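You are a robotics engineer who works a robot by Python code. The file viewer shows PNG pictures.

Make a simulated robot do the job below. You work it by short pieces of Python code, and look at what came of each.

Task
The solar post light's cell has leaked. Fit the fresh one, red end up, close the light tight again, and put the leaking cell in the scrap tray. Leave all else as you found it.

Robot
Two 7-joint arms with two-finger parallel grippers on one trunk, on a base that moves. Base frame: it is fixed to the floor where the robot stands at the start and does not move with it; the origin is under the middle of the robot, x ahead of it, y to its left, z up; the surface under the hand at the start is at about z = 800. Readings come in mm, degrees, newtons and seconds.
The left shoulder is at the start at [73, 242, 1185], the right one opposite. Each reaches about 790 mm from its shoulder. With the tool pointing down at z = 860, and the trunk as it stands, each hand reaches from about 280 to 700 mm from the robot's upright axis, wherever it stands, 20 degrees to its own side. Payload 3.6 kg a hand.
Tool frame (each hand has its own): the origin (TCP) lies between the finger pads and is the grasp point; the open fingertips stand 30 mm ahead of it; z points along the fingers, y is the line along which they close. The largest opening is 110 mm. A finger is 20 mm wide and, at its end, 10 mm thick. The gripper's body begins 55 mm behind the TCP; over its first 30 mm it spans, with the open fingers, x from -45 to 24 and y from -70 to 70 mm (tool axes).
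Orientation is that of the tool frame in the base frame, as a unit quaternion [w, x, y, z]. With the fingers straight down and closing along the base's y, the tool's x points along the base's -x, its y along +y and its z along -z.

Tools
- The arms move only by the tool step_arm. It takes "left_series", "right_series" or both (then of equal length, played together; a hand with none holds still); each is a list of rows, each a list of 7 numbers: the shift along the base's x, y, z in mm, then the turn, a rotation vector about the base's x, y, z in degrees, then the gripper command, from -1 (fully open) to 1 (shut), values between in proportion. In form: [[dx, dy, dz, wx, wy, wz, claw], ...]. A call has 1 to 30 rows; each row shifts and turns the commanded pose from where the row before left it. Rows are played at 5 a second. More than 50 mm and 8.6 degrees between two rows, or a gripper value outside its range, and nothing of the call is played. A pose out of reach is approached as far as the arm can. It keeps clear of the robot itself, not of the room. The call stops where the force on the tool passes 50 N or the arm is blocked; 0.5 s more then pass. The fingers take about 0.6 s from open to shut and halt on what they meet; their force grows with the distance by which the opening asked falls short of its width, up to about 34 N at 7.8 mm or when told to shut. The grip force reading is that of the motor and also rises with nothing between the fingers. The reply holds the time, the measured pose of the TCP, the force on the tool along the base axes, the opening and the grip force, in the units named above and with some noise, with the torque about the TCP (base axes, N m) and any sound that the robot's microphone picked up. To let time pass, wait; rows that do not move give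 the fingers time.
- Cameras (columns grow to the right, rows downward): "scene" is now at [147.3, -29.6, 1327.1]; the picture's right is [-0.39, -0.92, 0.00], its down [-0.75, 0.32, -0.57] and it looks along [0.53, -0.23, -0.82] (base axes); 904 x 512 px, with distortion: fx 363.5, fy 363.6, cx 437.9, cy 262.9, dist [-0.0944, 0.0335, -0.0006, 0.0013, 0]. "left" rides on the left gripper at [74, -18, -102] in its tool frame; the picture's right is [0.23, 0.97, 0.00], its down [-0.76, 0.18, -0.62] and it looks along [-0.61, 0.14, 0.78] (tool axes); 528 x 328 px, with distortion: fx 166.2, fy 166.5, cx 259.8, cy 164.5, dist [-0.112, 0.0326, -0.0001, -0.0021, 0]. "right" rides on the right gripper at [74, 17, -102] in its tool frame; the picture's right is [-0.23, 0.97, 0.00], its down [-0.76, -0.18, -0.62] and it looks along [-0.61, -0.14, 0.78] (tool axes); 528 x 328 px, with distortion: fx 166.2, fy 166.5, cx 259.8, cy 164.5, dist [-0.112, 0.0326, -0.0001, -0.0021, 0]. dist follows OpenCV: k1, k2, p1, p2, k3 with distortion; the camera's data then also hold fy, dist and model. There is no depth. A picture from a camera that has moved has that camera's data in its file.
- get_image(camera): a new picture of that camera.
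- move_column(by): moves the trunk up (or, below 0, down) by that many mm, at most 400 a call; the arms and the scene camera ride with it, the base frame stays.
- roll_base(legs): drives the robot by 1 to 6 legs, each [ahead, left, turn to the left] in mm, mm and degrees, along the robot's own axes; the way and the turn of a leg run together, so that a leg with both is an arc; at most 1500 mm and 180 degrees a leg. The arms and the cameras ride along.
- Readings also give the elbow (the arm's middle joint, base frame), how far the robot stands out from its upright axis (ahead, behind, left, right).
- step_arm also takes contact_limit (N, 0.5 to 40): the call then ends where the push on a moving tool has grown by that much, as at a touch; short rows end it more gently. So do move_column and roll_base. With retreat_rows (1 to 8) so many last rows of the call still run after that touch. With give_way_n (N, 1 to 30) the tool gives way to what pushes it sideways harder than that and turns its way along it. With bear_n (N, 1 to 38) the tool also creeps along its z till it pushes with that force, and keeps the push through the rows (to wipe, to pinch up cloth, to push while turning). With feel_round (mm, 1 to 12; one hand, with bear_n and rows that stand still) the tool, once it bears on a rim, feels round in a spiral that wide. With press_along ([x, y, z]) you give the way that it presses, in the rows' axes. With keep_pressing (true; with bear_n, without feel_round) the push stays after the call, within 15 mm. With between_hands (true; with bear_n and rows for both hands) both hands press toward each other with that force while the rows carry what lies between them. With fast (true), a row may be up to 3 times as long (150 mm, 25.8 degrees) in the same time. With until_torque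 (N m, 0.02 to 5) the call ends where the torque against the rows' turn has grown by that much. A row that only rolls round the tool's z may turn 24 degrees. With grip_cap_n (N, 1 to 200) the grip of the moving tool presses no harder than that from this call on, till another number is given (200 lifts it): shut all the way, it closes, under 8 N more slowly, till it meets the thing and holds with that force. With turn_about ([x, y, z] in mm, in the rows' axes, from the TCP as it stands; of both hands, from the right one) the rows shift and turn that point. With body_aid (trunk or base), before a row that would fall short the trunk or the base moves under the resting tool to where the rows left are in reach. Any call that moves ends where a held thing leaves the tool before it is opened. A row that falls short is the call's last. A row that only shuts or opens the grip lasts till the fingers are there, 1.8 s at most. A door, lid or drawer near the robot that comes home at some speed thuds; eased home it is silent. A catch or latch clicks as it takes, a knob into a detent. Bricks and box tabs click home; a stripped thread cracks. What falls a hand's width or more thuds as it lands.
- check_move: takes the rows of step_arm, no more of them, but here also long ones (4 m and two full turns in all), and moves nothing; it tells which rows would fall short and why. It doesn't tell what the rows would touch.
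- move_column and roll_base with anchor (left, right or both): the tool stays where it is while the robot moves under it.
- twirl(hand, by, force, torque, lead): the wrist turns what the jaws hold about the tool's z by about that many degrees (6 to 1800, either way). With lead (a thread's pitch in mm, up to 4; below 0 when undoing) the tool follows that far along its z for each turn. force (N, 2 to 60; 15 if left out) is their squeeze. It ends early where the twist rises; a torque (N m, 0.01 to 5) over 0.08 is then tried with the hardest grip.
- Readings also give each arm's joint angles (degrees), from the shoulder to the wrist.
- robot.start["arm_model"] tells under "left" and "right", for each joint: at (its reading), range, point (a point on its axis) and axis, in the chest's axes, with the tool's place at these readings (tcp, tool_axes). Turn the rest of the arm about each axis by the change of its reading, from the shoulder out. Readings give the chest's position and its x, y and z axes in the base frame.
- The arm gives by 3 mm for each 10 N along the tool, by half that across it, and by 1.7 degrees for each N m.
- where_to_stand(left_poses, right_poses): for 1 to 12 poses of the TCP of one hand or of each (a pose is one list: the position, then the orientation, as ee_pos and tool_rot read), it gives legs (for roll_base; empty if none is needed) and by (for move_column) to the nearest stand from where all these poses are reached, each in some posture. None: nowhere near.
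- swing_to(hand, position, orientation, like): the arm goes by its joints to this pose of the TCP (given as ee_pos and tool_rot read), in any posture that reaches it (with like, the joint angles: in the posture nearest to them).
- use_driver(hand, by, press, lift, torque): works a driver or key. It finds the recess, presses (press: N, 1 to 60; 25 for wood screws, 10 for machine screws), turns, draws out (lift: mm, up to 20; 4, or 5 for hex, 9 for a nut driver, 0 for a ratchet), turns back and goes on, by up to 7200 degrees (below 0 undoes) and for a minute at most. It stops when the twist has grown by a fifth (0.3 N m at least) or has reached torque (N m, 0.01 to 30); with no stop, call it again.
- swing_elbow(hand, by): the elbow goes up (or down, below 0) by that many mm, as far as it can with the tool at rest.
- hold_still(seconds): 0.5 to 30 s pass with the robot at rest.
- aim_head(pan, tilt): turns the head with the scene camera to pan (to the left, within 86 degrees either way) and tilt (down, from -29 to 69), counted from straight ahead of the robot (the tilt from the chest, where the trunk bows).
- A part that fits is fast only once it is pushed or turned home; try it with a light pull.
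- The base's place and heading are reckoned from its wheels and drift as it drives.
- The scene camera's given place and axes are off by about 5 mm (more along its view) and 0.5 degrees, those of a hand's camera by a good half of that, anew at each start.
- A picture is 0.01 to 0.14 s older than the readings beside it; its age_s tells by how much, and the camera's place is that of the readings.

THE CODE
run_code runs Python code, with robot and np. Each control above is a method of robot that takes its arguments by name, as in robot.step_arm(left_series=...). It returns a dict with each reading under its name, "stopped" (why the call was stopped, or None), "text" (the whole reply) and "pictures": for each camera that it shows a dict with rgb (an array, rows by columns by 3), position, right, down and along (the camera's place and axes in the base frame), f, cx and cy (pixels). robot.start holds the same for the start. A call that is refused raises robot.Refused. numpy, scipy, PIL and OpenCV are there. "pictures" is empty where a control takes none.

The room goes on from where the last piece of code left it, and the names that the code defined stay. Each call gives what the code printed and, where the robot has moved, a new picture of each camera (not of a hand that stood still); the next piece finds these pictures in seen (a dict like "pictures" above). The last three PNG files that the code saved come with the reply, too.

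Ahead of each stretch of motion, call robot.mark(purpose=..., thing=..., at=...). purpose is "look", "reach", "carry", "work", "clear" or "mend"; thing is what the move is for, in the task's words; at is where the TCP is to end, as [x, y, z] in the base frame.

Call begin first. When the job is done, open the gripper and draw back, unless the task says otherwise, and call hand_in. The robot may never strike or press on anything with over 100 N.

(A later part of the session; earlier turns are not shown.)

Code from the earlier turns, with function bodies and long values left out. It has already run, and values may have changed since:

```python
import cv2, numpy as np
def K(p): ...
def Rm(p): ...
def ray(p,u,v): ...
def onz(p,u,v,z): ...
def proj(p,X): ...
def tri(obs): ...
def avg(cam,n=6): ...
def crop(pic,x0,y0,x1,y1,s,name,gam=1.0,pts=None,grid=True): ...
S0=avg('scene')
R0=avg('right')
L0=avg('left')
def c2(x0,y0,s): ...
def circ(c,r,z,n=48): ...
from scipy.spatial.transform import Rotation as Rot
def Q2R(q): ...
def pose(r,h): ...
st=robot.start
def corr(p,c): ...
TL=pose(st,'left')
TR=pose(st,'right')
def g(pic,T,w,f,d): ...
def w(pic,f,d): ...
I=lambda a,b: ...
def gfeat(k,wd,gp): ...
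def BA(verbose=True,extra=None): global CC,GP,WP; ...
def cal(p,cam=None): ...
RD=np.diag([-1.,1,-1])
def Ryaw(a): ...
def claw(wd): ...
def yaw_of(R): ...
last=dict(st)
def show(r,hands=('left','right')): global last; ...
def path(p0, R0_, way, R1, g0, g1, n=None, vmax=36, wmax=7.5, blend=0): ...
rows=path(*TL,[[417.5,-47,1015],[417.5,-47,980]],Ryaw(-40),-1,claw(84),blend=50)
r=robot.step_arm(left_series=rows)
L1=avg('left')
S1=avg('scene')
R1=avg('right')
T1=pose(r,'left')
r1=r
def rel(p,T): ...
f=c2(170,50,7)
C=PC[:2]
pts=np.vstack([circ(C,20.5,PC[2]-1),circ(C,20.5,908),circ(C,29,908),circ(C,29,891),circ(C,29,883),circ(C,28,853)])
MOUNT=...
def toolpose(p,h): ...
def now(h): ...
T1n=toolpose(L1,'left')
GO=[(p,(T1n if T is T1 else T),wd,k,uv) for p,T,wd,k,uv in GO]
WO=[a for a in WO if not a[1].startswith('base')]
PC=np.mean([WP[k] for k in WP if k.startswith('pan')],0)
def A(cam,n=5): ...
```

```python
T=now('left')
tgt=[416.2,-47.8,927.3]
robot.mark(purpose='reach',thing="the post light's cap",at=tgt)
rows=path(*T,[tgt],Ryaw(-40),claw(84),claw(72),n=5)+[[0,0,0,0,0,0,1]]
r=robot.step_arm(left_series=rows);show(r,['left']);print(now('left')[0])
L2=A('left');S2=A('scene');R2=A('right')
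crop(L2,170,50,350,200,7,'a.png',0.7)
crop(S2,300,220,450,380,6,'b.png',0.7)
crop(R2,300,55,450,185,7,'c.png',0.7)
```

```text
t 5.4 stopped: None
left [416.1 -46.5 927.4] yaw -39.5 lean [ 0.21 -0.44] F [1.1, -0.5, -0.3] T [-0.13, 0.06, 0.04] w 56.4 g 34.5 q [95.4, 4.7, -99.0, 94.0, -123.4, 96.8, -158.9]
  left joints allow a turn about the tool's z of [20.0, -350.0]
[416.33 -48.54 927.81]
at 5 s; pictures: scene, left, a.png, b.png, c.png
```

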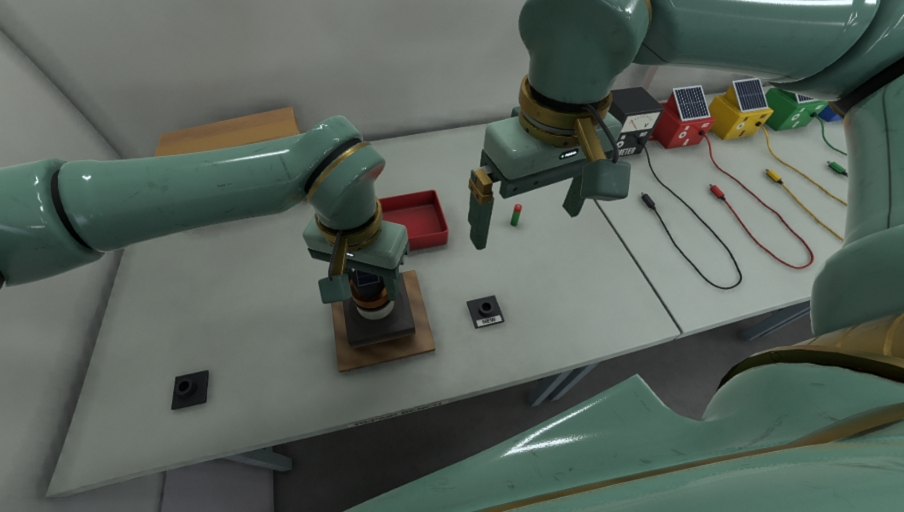

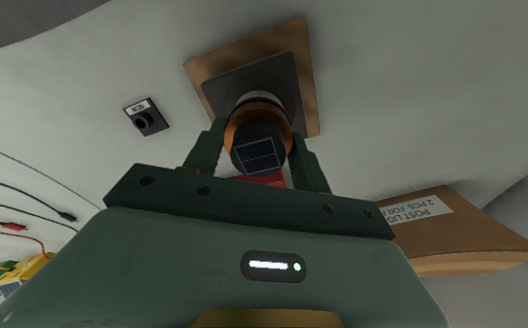

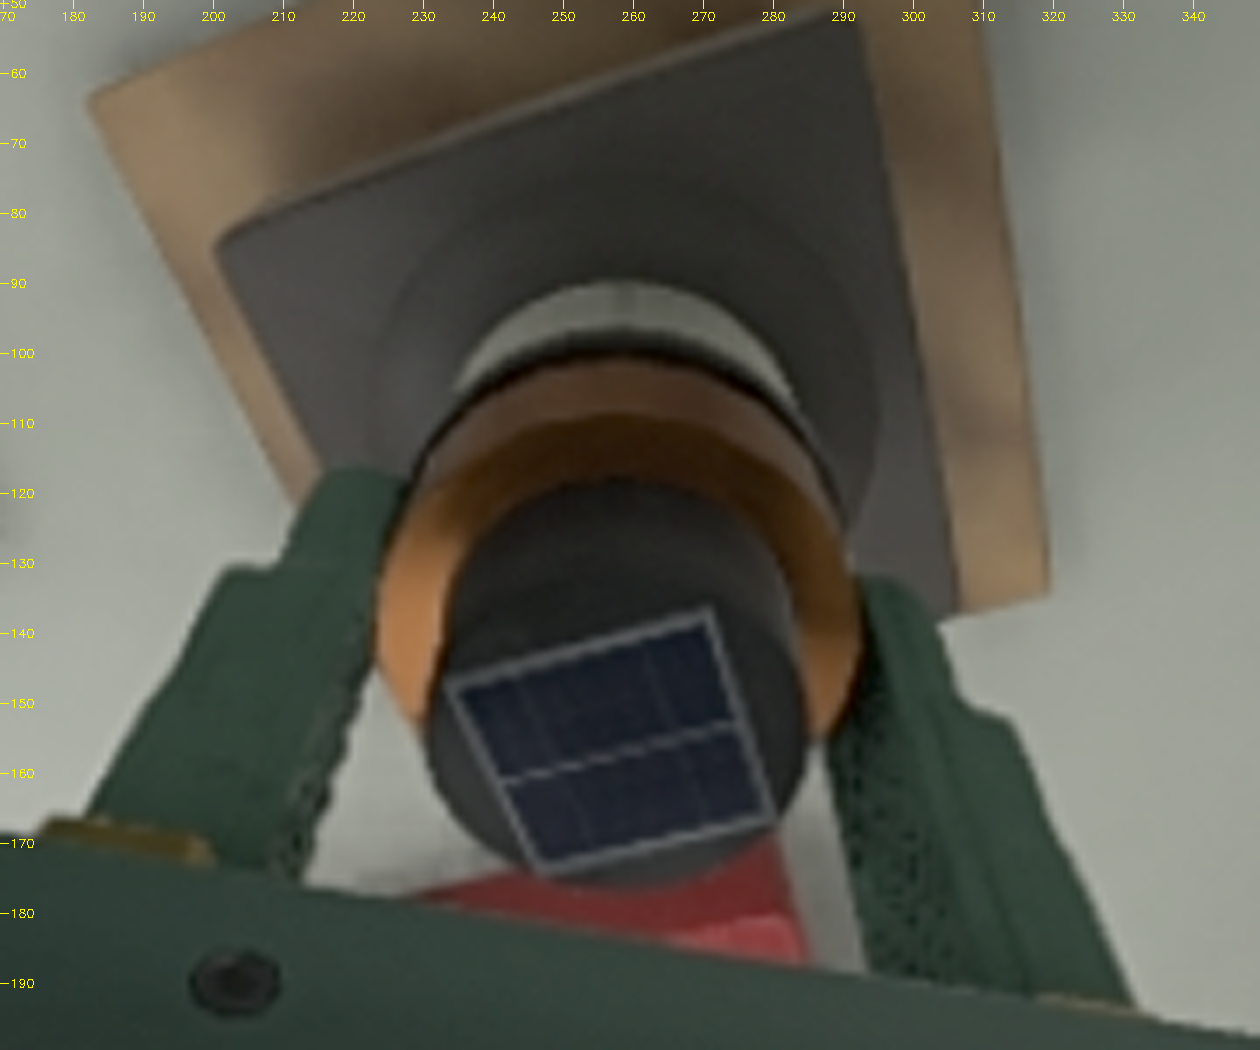

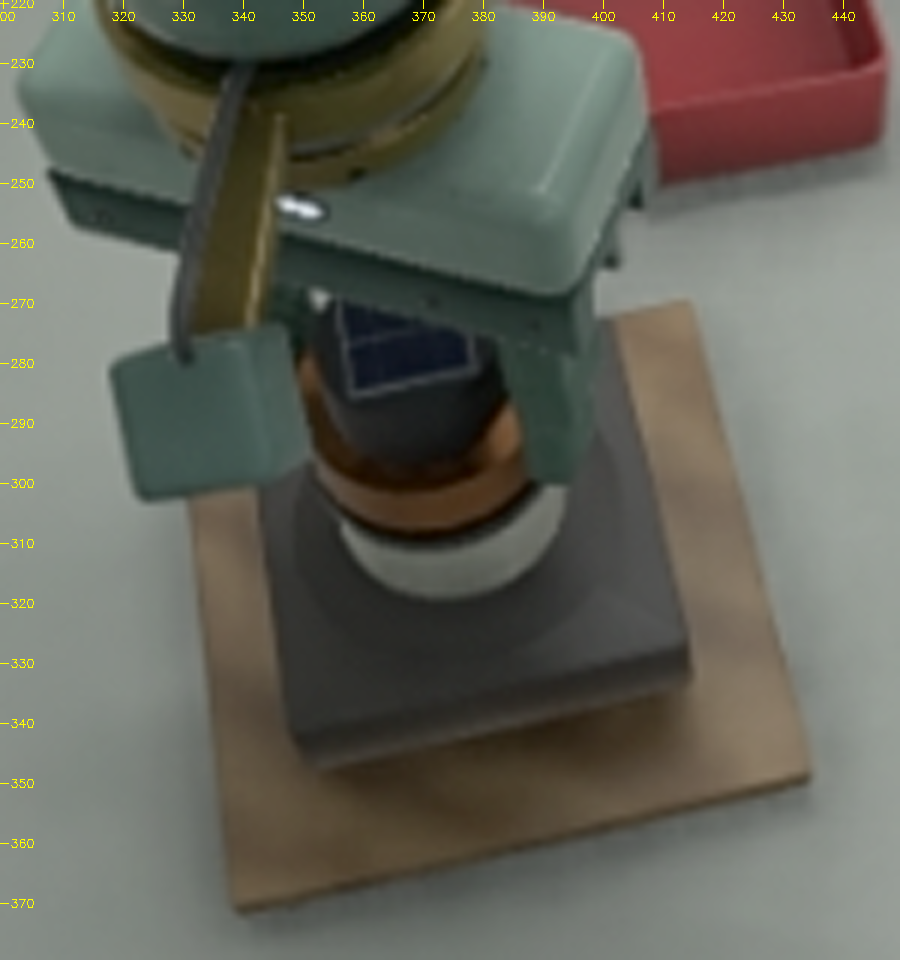

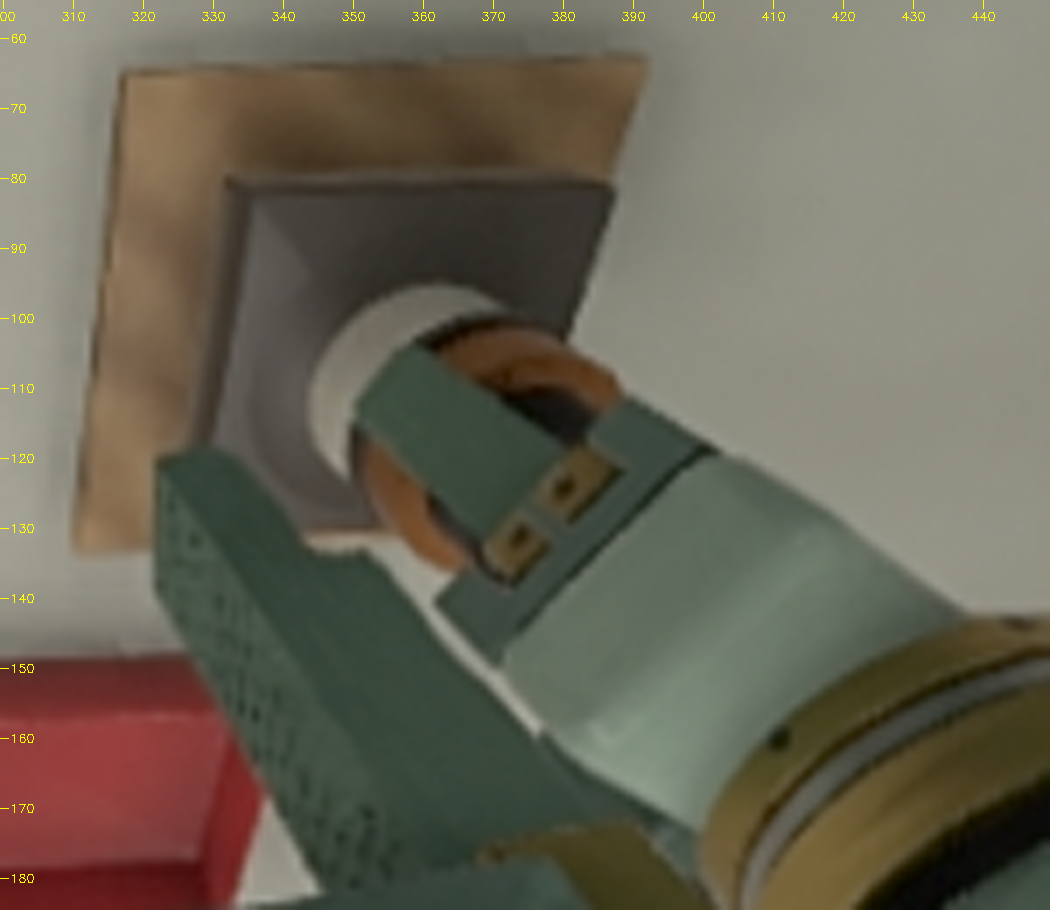

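```python
r2=r
robot.mark(purpose='work',thing="unscrew the post light's cap",at=[416.2,-47.8,927.5])
r=robot.step_arm(left_series=[[0,0,0,0,0,a,1] for a in (3,4,4,4)],until_torque=2.0);show(r,['left']);print(now('left')[0])
L3=A('left');S3=A('scene');R3=A('right')
crop(L3,170,50,350,200,7,'a.png',0.7)
crop(R3,300,55,450,185,7,'c.png',0.7)
```

```text
t 6.7 stopped: None
left [416.6 -46.6 927.5] yaw -24.4 lean [ 0.45 -0.1 ] F [2.1, 2.4, 0.2] T [-0.03, -0.06, 0.0] w 56.4 g 34.0 q [93.8, 4.8, -97.0, 94.0, -126.1, 99.6, -145.1]
  left joints allow a turn about the tool's z of [30.0, -340.0]
[417.03 -47.83 926.26]
at 7 s; pictures: scene, left, a.png, c.png
```

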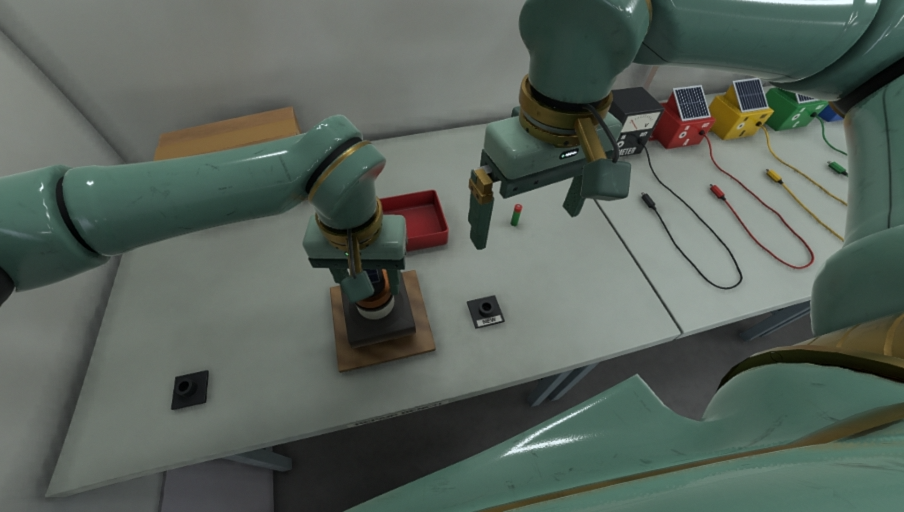

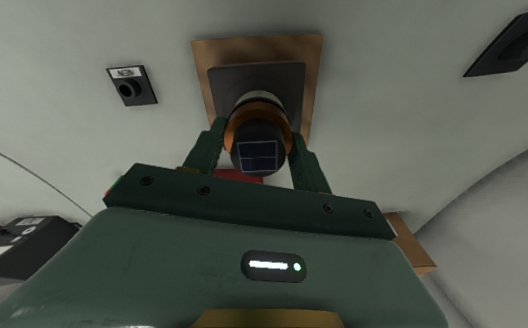

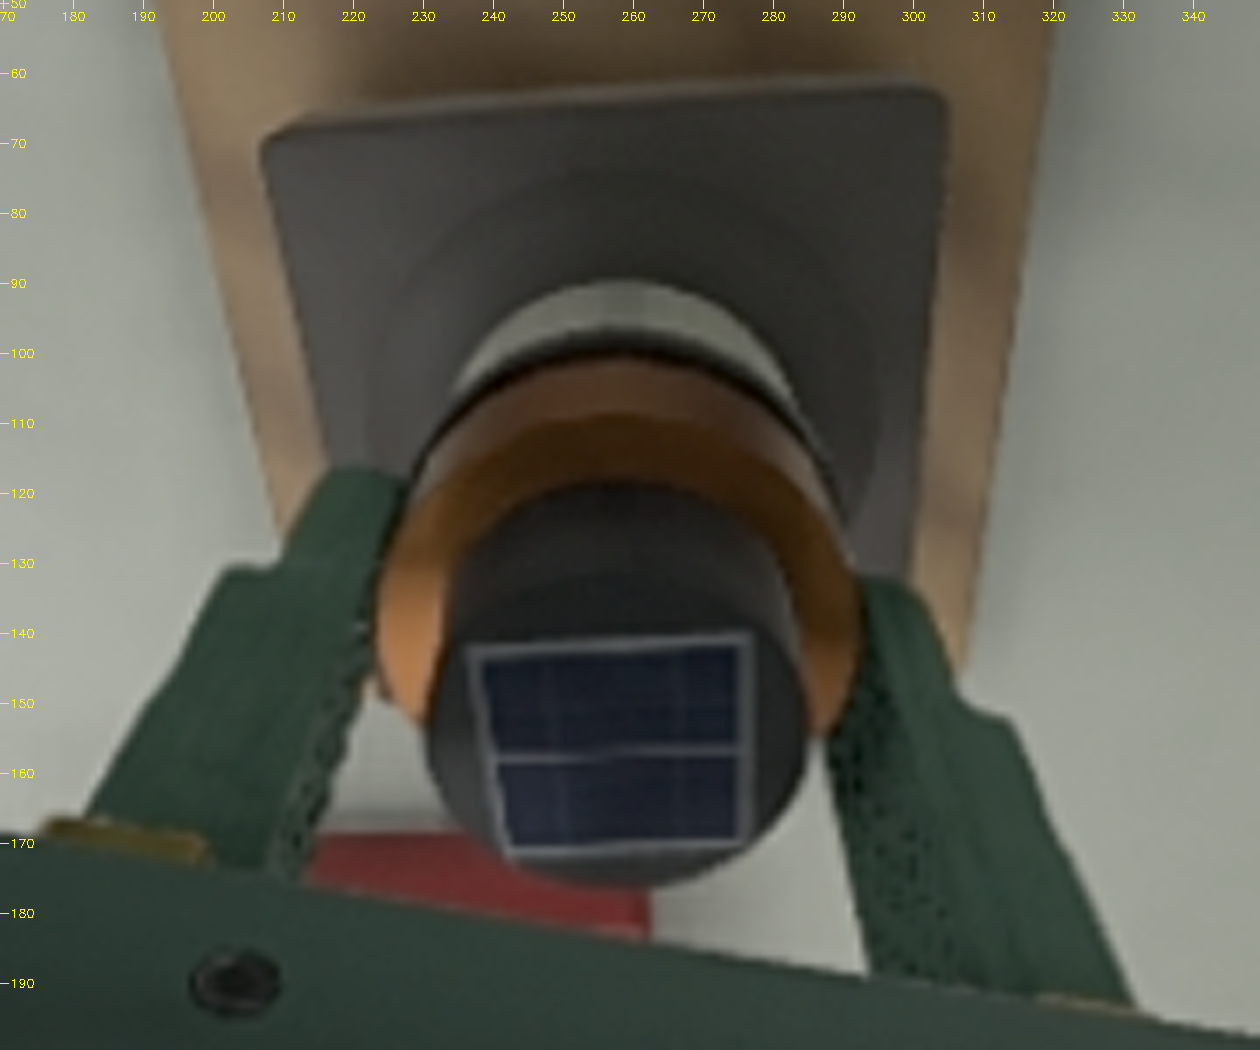

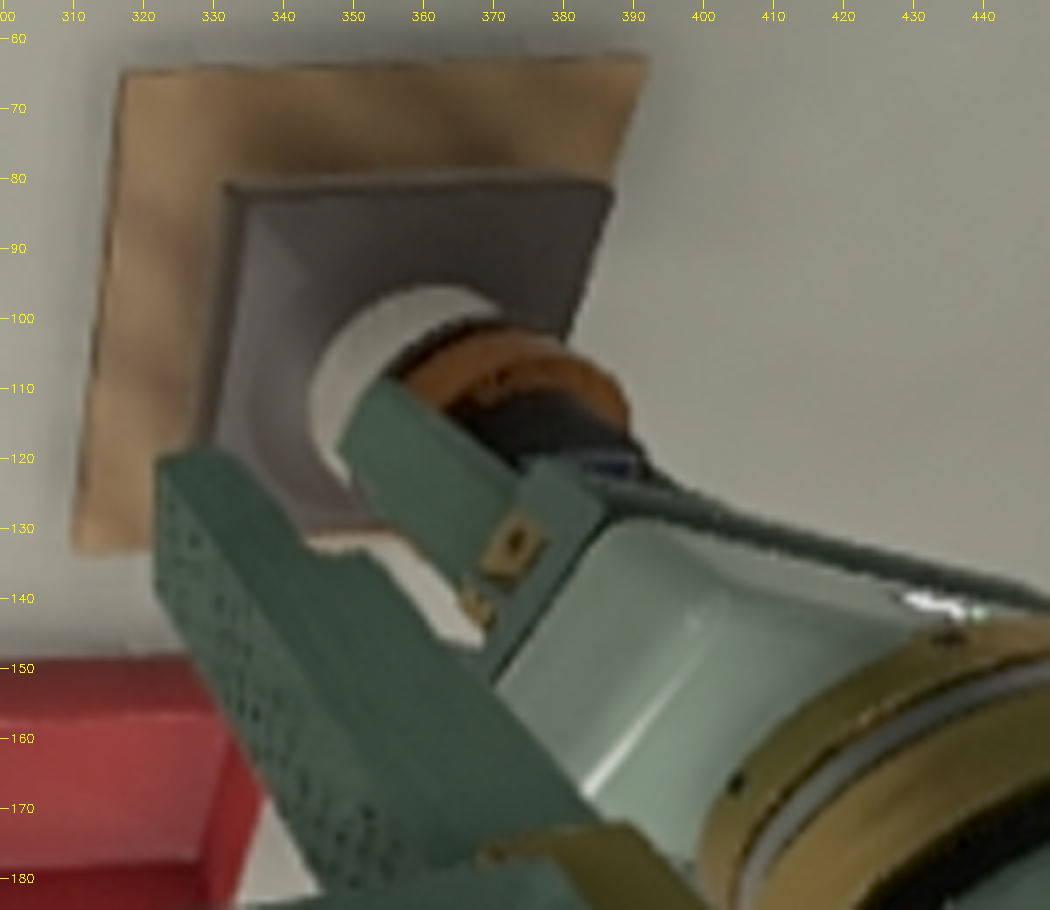

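```python
robot.mark(purpose='work',thing="unscrew the post light's collar",at=[416.2,-47.8,935])
r=robot.twirl(hand='left',by=-1080,force=20,lead=-3);show(r,['left']);print(r['text']);print(now('left')[0])
L4=A('left');S4=A('scene');R4=A('right')
crop(L4,170,50,350,200,7,'a.png',0.7)
crop(S4,300,220,450,380,6,'b.png',0.7)
crop(R4,300,55,450,185,7,'c.png',0.7)
```

```text
t 33.2 stopped: it has come off its thread and is still held
left [416.5 -45.5 939.7] yaw -74.0 lean [-0.41  0.02] F [-0.1, 0.1, -0.2] T [0.02, -0.01, -0.02] w 57.0 g 19.3 q [85.9, 5.0, -86.4, 93.6, -139.7, 114.3, 156.0]
  fingers rolled -850.0
  strokes 5
time_s: 33.2
left_ee_pos: [416.5, -45.5, 939.7]
left_tool_rot: [-0.003, 0.602, 0.799, -0.002]
left_ft_force: [-0.1, 0.1, -0.2]
left_wrist_torque: [0.02, -0.01, -0.02]
left_width: 57.0
left_grasp_force: 19.3
left_joint angles: [85.9, 5.0, -86.4, 93.6, -139.7, 114.3, 156.0]
left_elbow: [380.6, 240.4, 1115.7]
right_ee_pos: [344.1, -225.1, 1059.2]
right_tool_rot: [-0.001, -0.001, 1.0, -0.001]
right_ft_force: [-0.2, 0.4, 0.0]
right_wrist_torque: [0.0, -0.02, 0.04]
right_width: 109.9
right_grasp_force: 0.1
right_joint angles: [103.0, 59.6, -80.2, 135.9, -119.9, 121.0, -144.1]
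right_elbow: [255.3, -495.8, 1205.6]
trunk travel left (down, up): [-301.0, 462.0]
robot x, y, heading: [-0.2, -1.3, -0.0]
stands out: [479.0, 270.0, 306.0, 561.0]
chest position: [52.2, -1.6, 1188.2]
chest axes: [[0.9892, 0.0, -0.1468], [0.0, 1.0, 0.0001], [0.1468, -0.0001, 0.9892]]
head pan, tilt: [-23.3, 55.0]
fingers rolled: -850.0
strokes: 5
stopped: it has come off its thread and is still held
[416.9  -49.17 937.95]
at 33 s; pictures: scene, left, a.png, b.png, c.png
```

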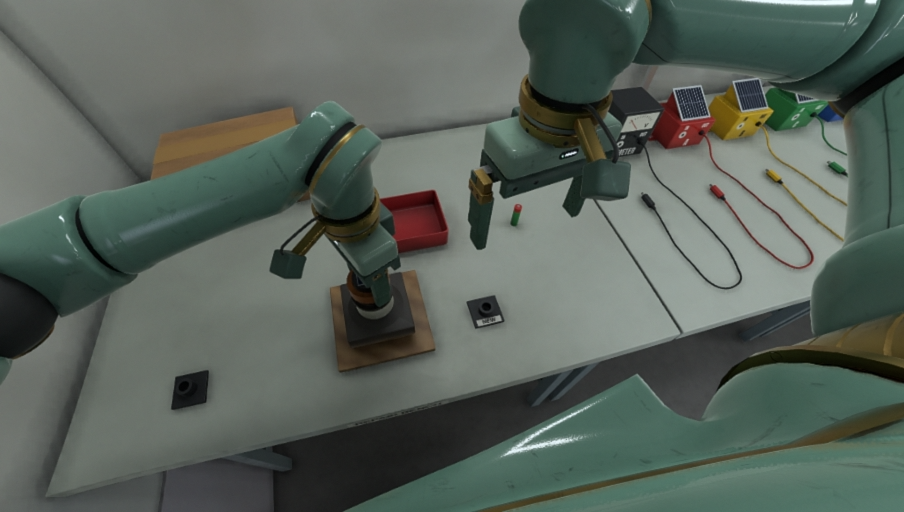

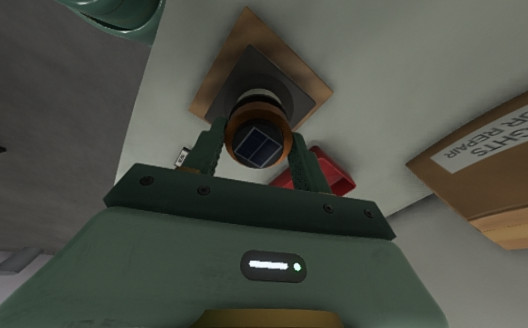

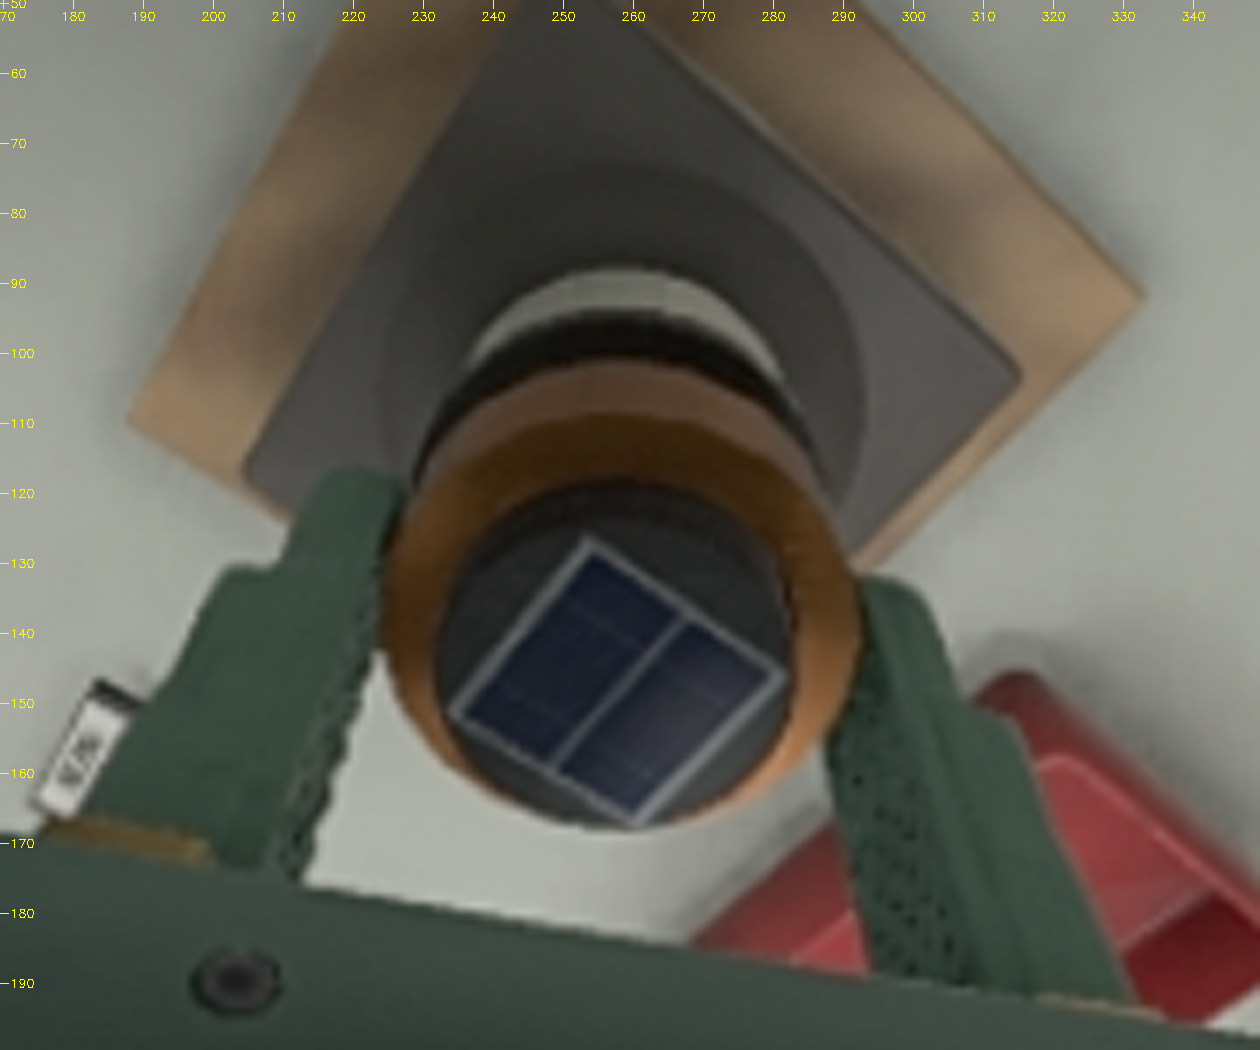

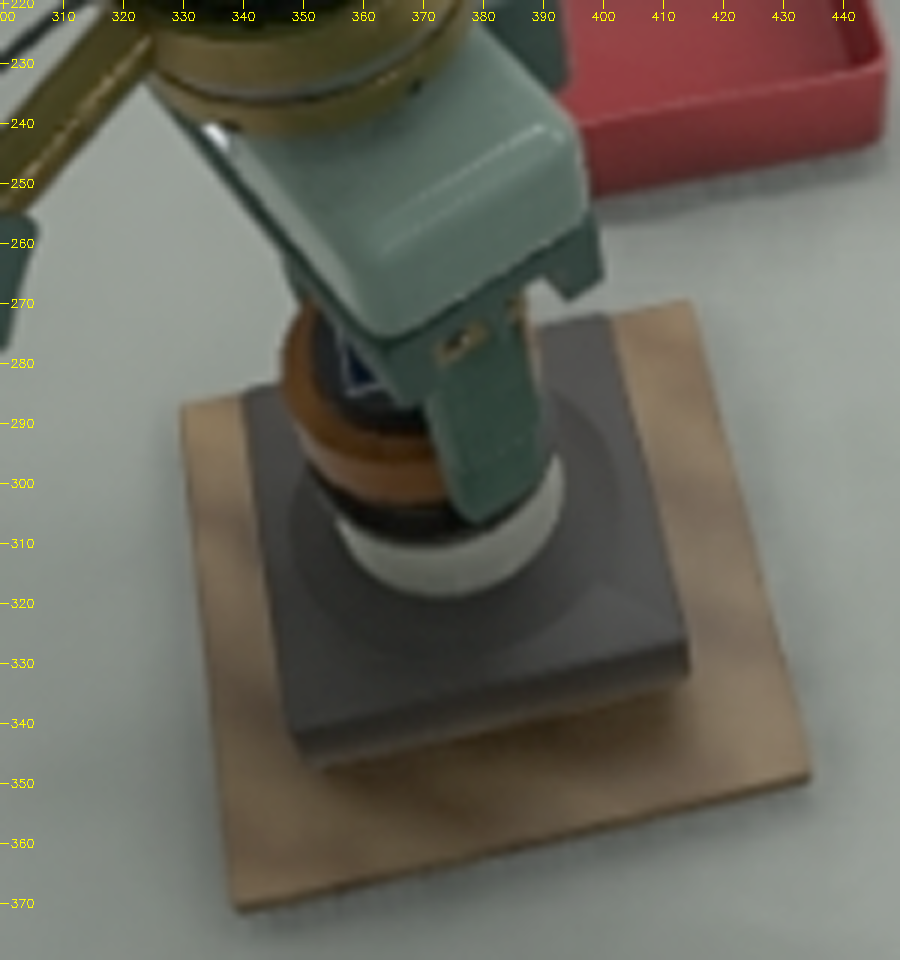

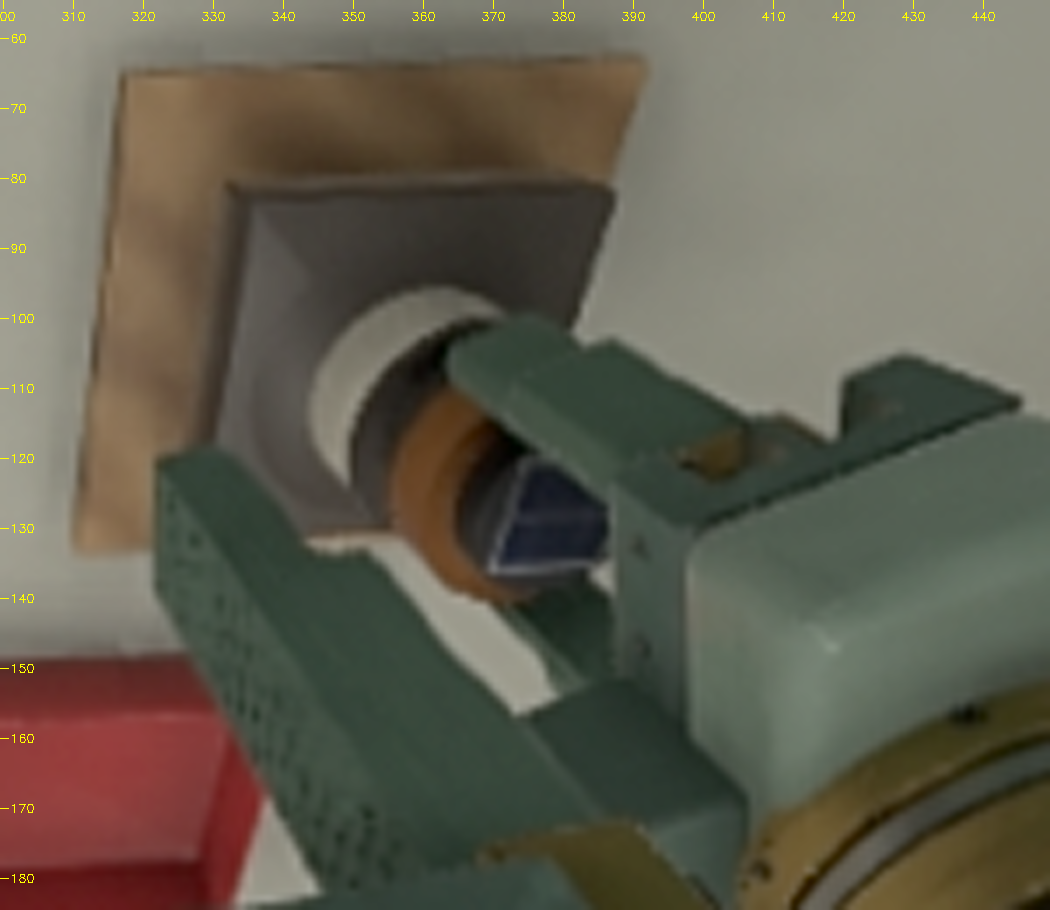

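```python
r4=r
robot.mark(purpose='carry',thing="the post light's collar",at=[416.5,-45.5,990])
gl=claw(57-5.5)
r=robot.step_arm(left_series=[[0,0,d,0,0,0,1] for d in (3,5,6,6,7,8,9,6)],grip_cap_n=20);show(r,['left'])
L5=A('left');S5=A('scene');R5=A('right');r5=r
crop(L5,170,50,350,200,7,'a.png',0.7)
crop(S5,320,230,430,350,9,'b.png',0.6)
crop(R5,320,75,440,175,9,'c.png',0.6)
```

```text
t 35.3 stopped: None
left [418.4 -46.5 988.6] yaw -74.0 lean [-0.43  0.18] F [0.6, 0.9, -0.7] T [0.01, 0.03, -0.01] w 57.0 g 19.1 q [91.5, 5.0, -83.7, 94.5, -136.2, 118.7, 154.6]
  left joints allow a turn about the tool's z of [340.0, -30.0]
at 35 s; pictures: scene, left, a.png, b.png, c.png
```

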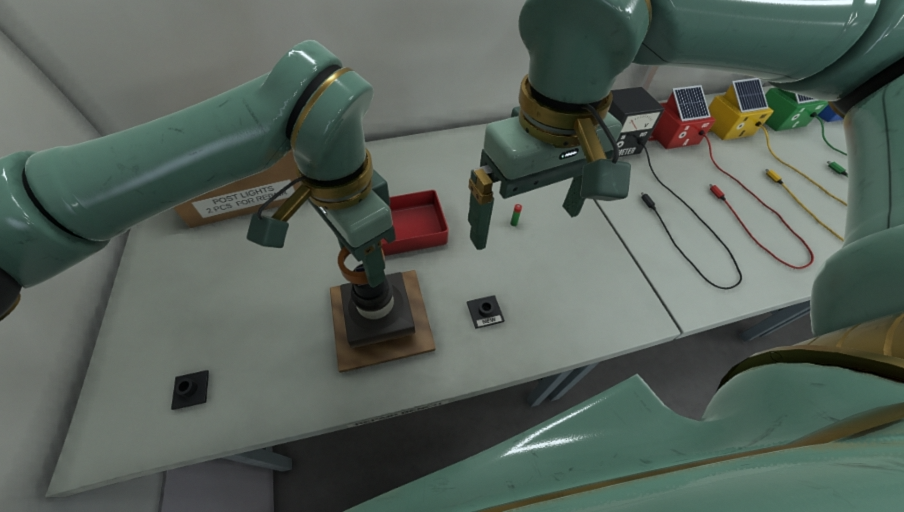

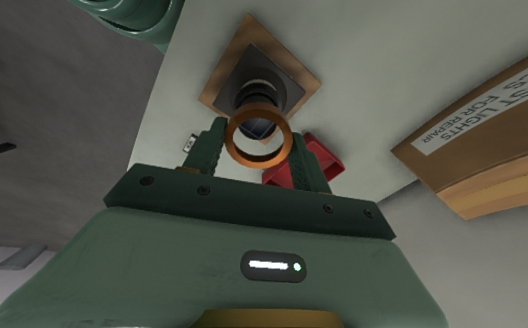

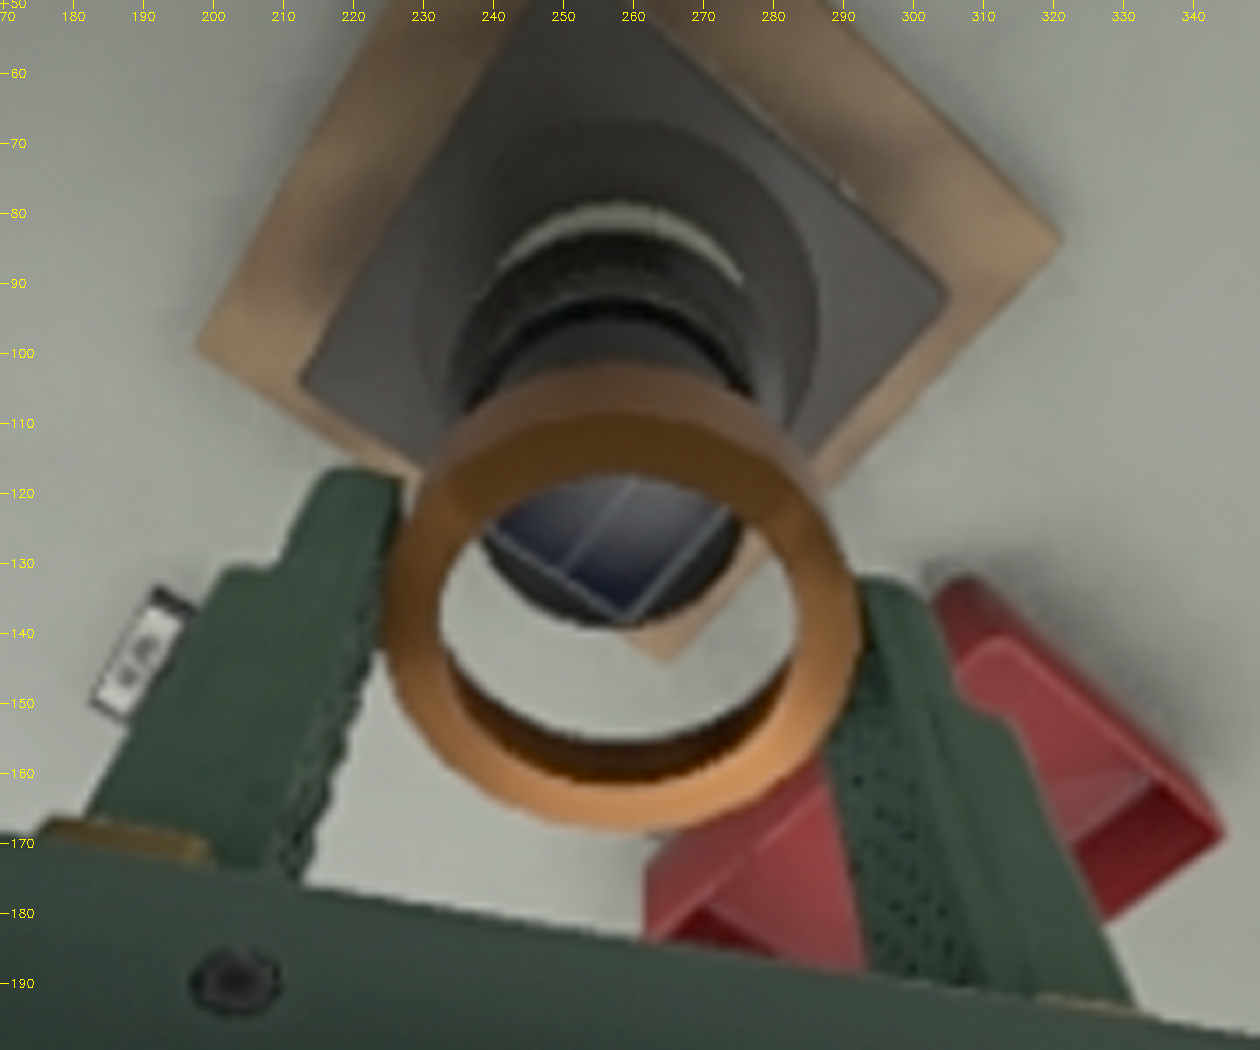

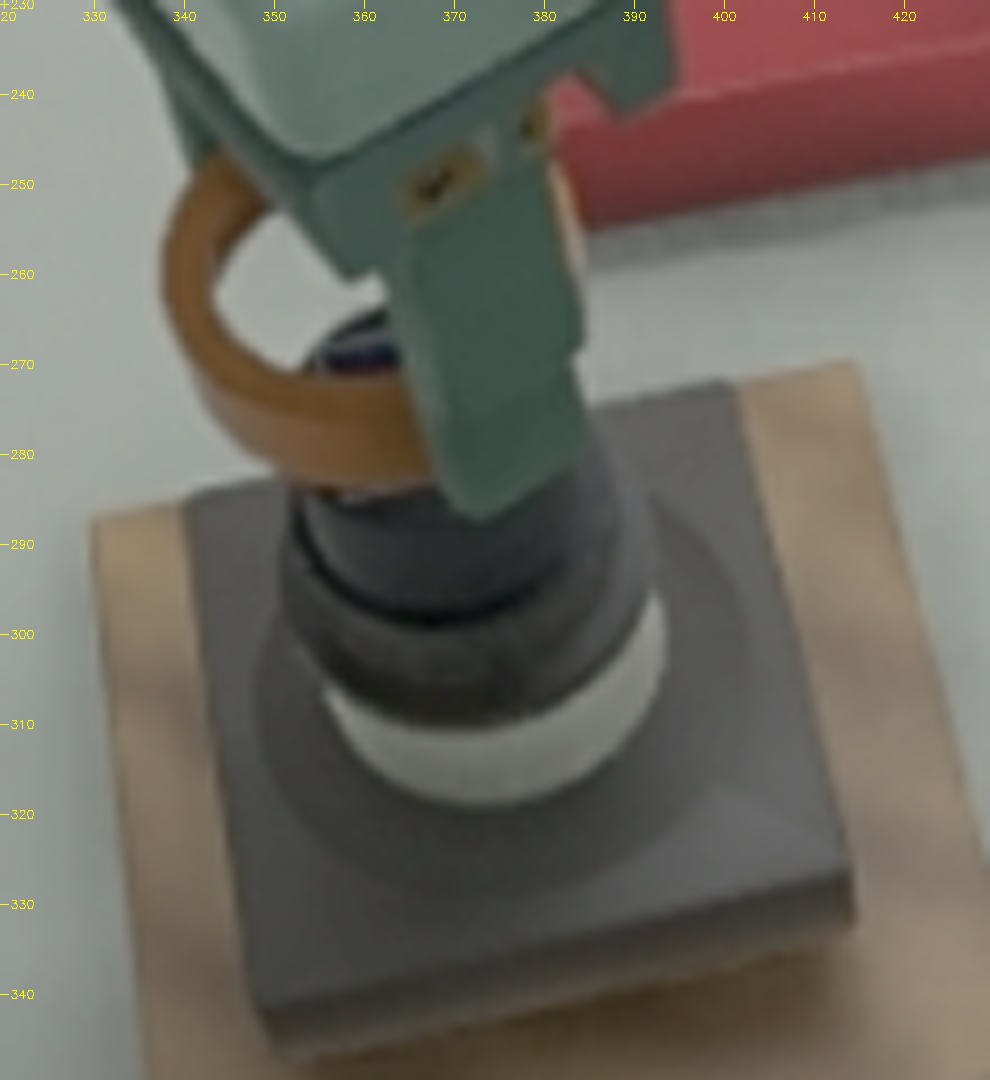

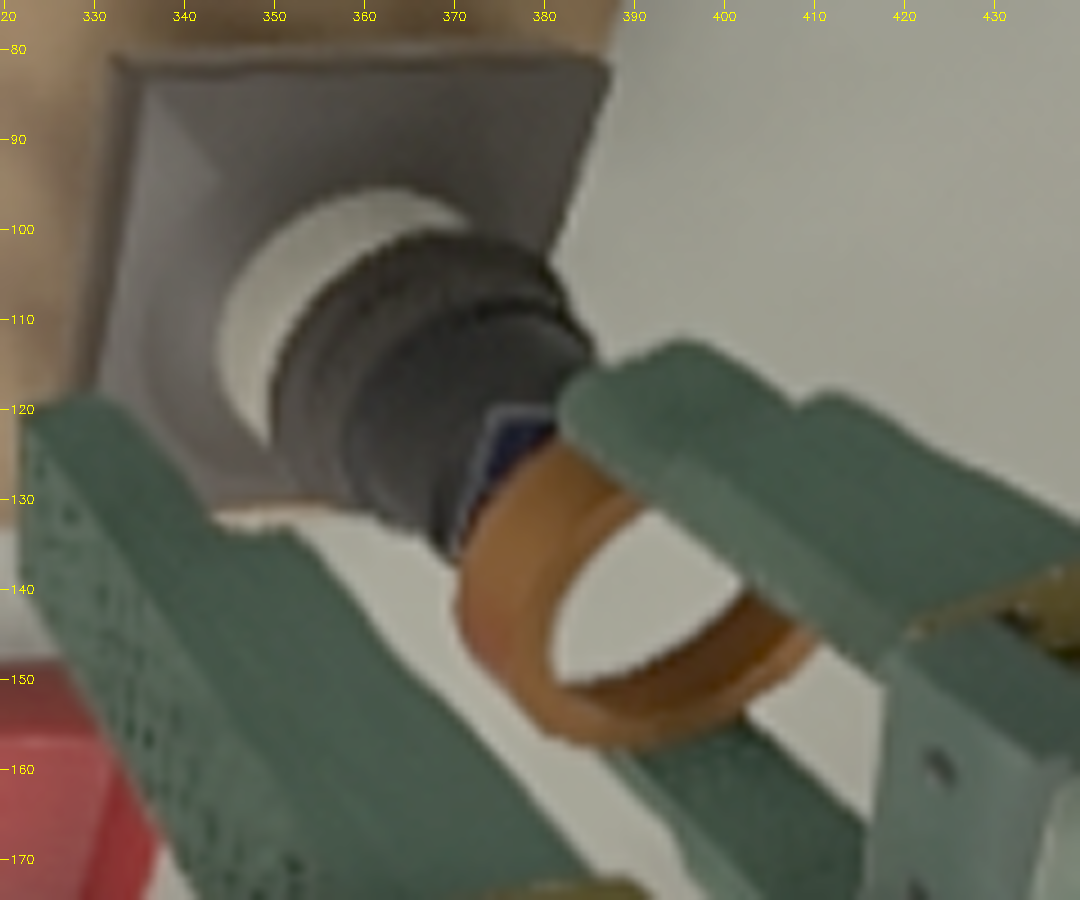

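```python
T=pose(r,'left')
rows=path(*T,[[420,120,995],[420,120,841]],Ryaw(-74),1,1,blend=70)
print(len(rows),robot.check_move(left_series=rows)['text'])
robot.mark(purpose='carry',thing="the post light's collar",at=[420,120,832])
r=robot.step_arm(left_series=rows);show(r,['left'])
r=robot.step_arm(left_series=[[0,0,-1.5,0,0,0,1]]*12,contact_limit=2.5);show(r,['left']);r6_=r
L6=A('left');S6=A('scene');R6=A('right')
crop(L6,170,50,350,200,7,'a.png',0.7)
crop(S6,335,250,415,330,13,'b.png',0.5)
crop(R6,335,85,400,150,16,'c.png',0.5)
```

```text
13 every row is in reach
t 38.4 stopped: None
left [419.9 119.9 842.2] yaw -74.1 lean [-0.07 -0.09] F [-0.5, 0.7, -1.3] T [-0.02, 0.04, 0.0] w 57.0 g 19.3 q [73.9, 33.7, -89.0, 108.6, -145.0, 102.0, 150.1]
  left joints allow a turn about the tool's z of [350.0, -30.0]
t 40.6 stopped: stopped in row 9 (left hand): the force on the tool changed by as much as was asked; the commanded pose now lies on the row's line, as far along as the tool got
left [419.9 119.5 831.6] yaw -74.2 lean [-0.07 -0.09] F [0.5, 0.0, -0.5] T [-0.01, 0.02, 0.01] w 57.0 g 19.6 q [72.7, 33.4, -89.2, 107.6, -145.7, 100.8, 150.1]
  left joints allow a turn about the tool's z of [350.0, -30.0]
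  stopped in row 9 (left hand) the force on the tool changed by as much as was asked; the commanded pose now lies on the row's line, as far along as the tool got
at 41 s; pictures: scene, left, a.png, b.png, c.png
```

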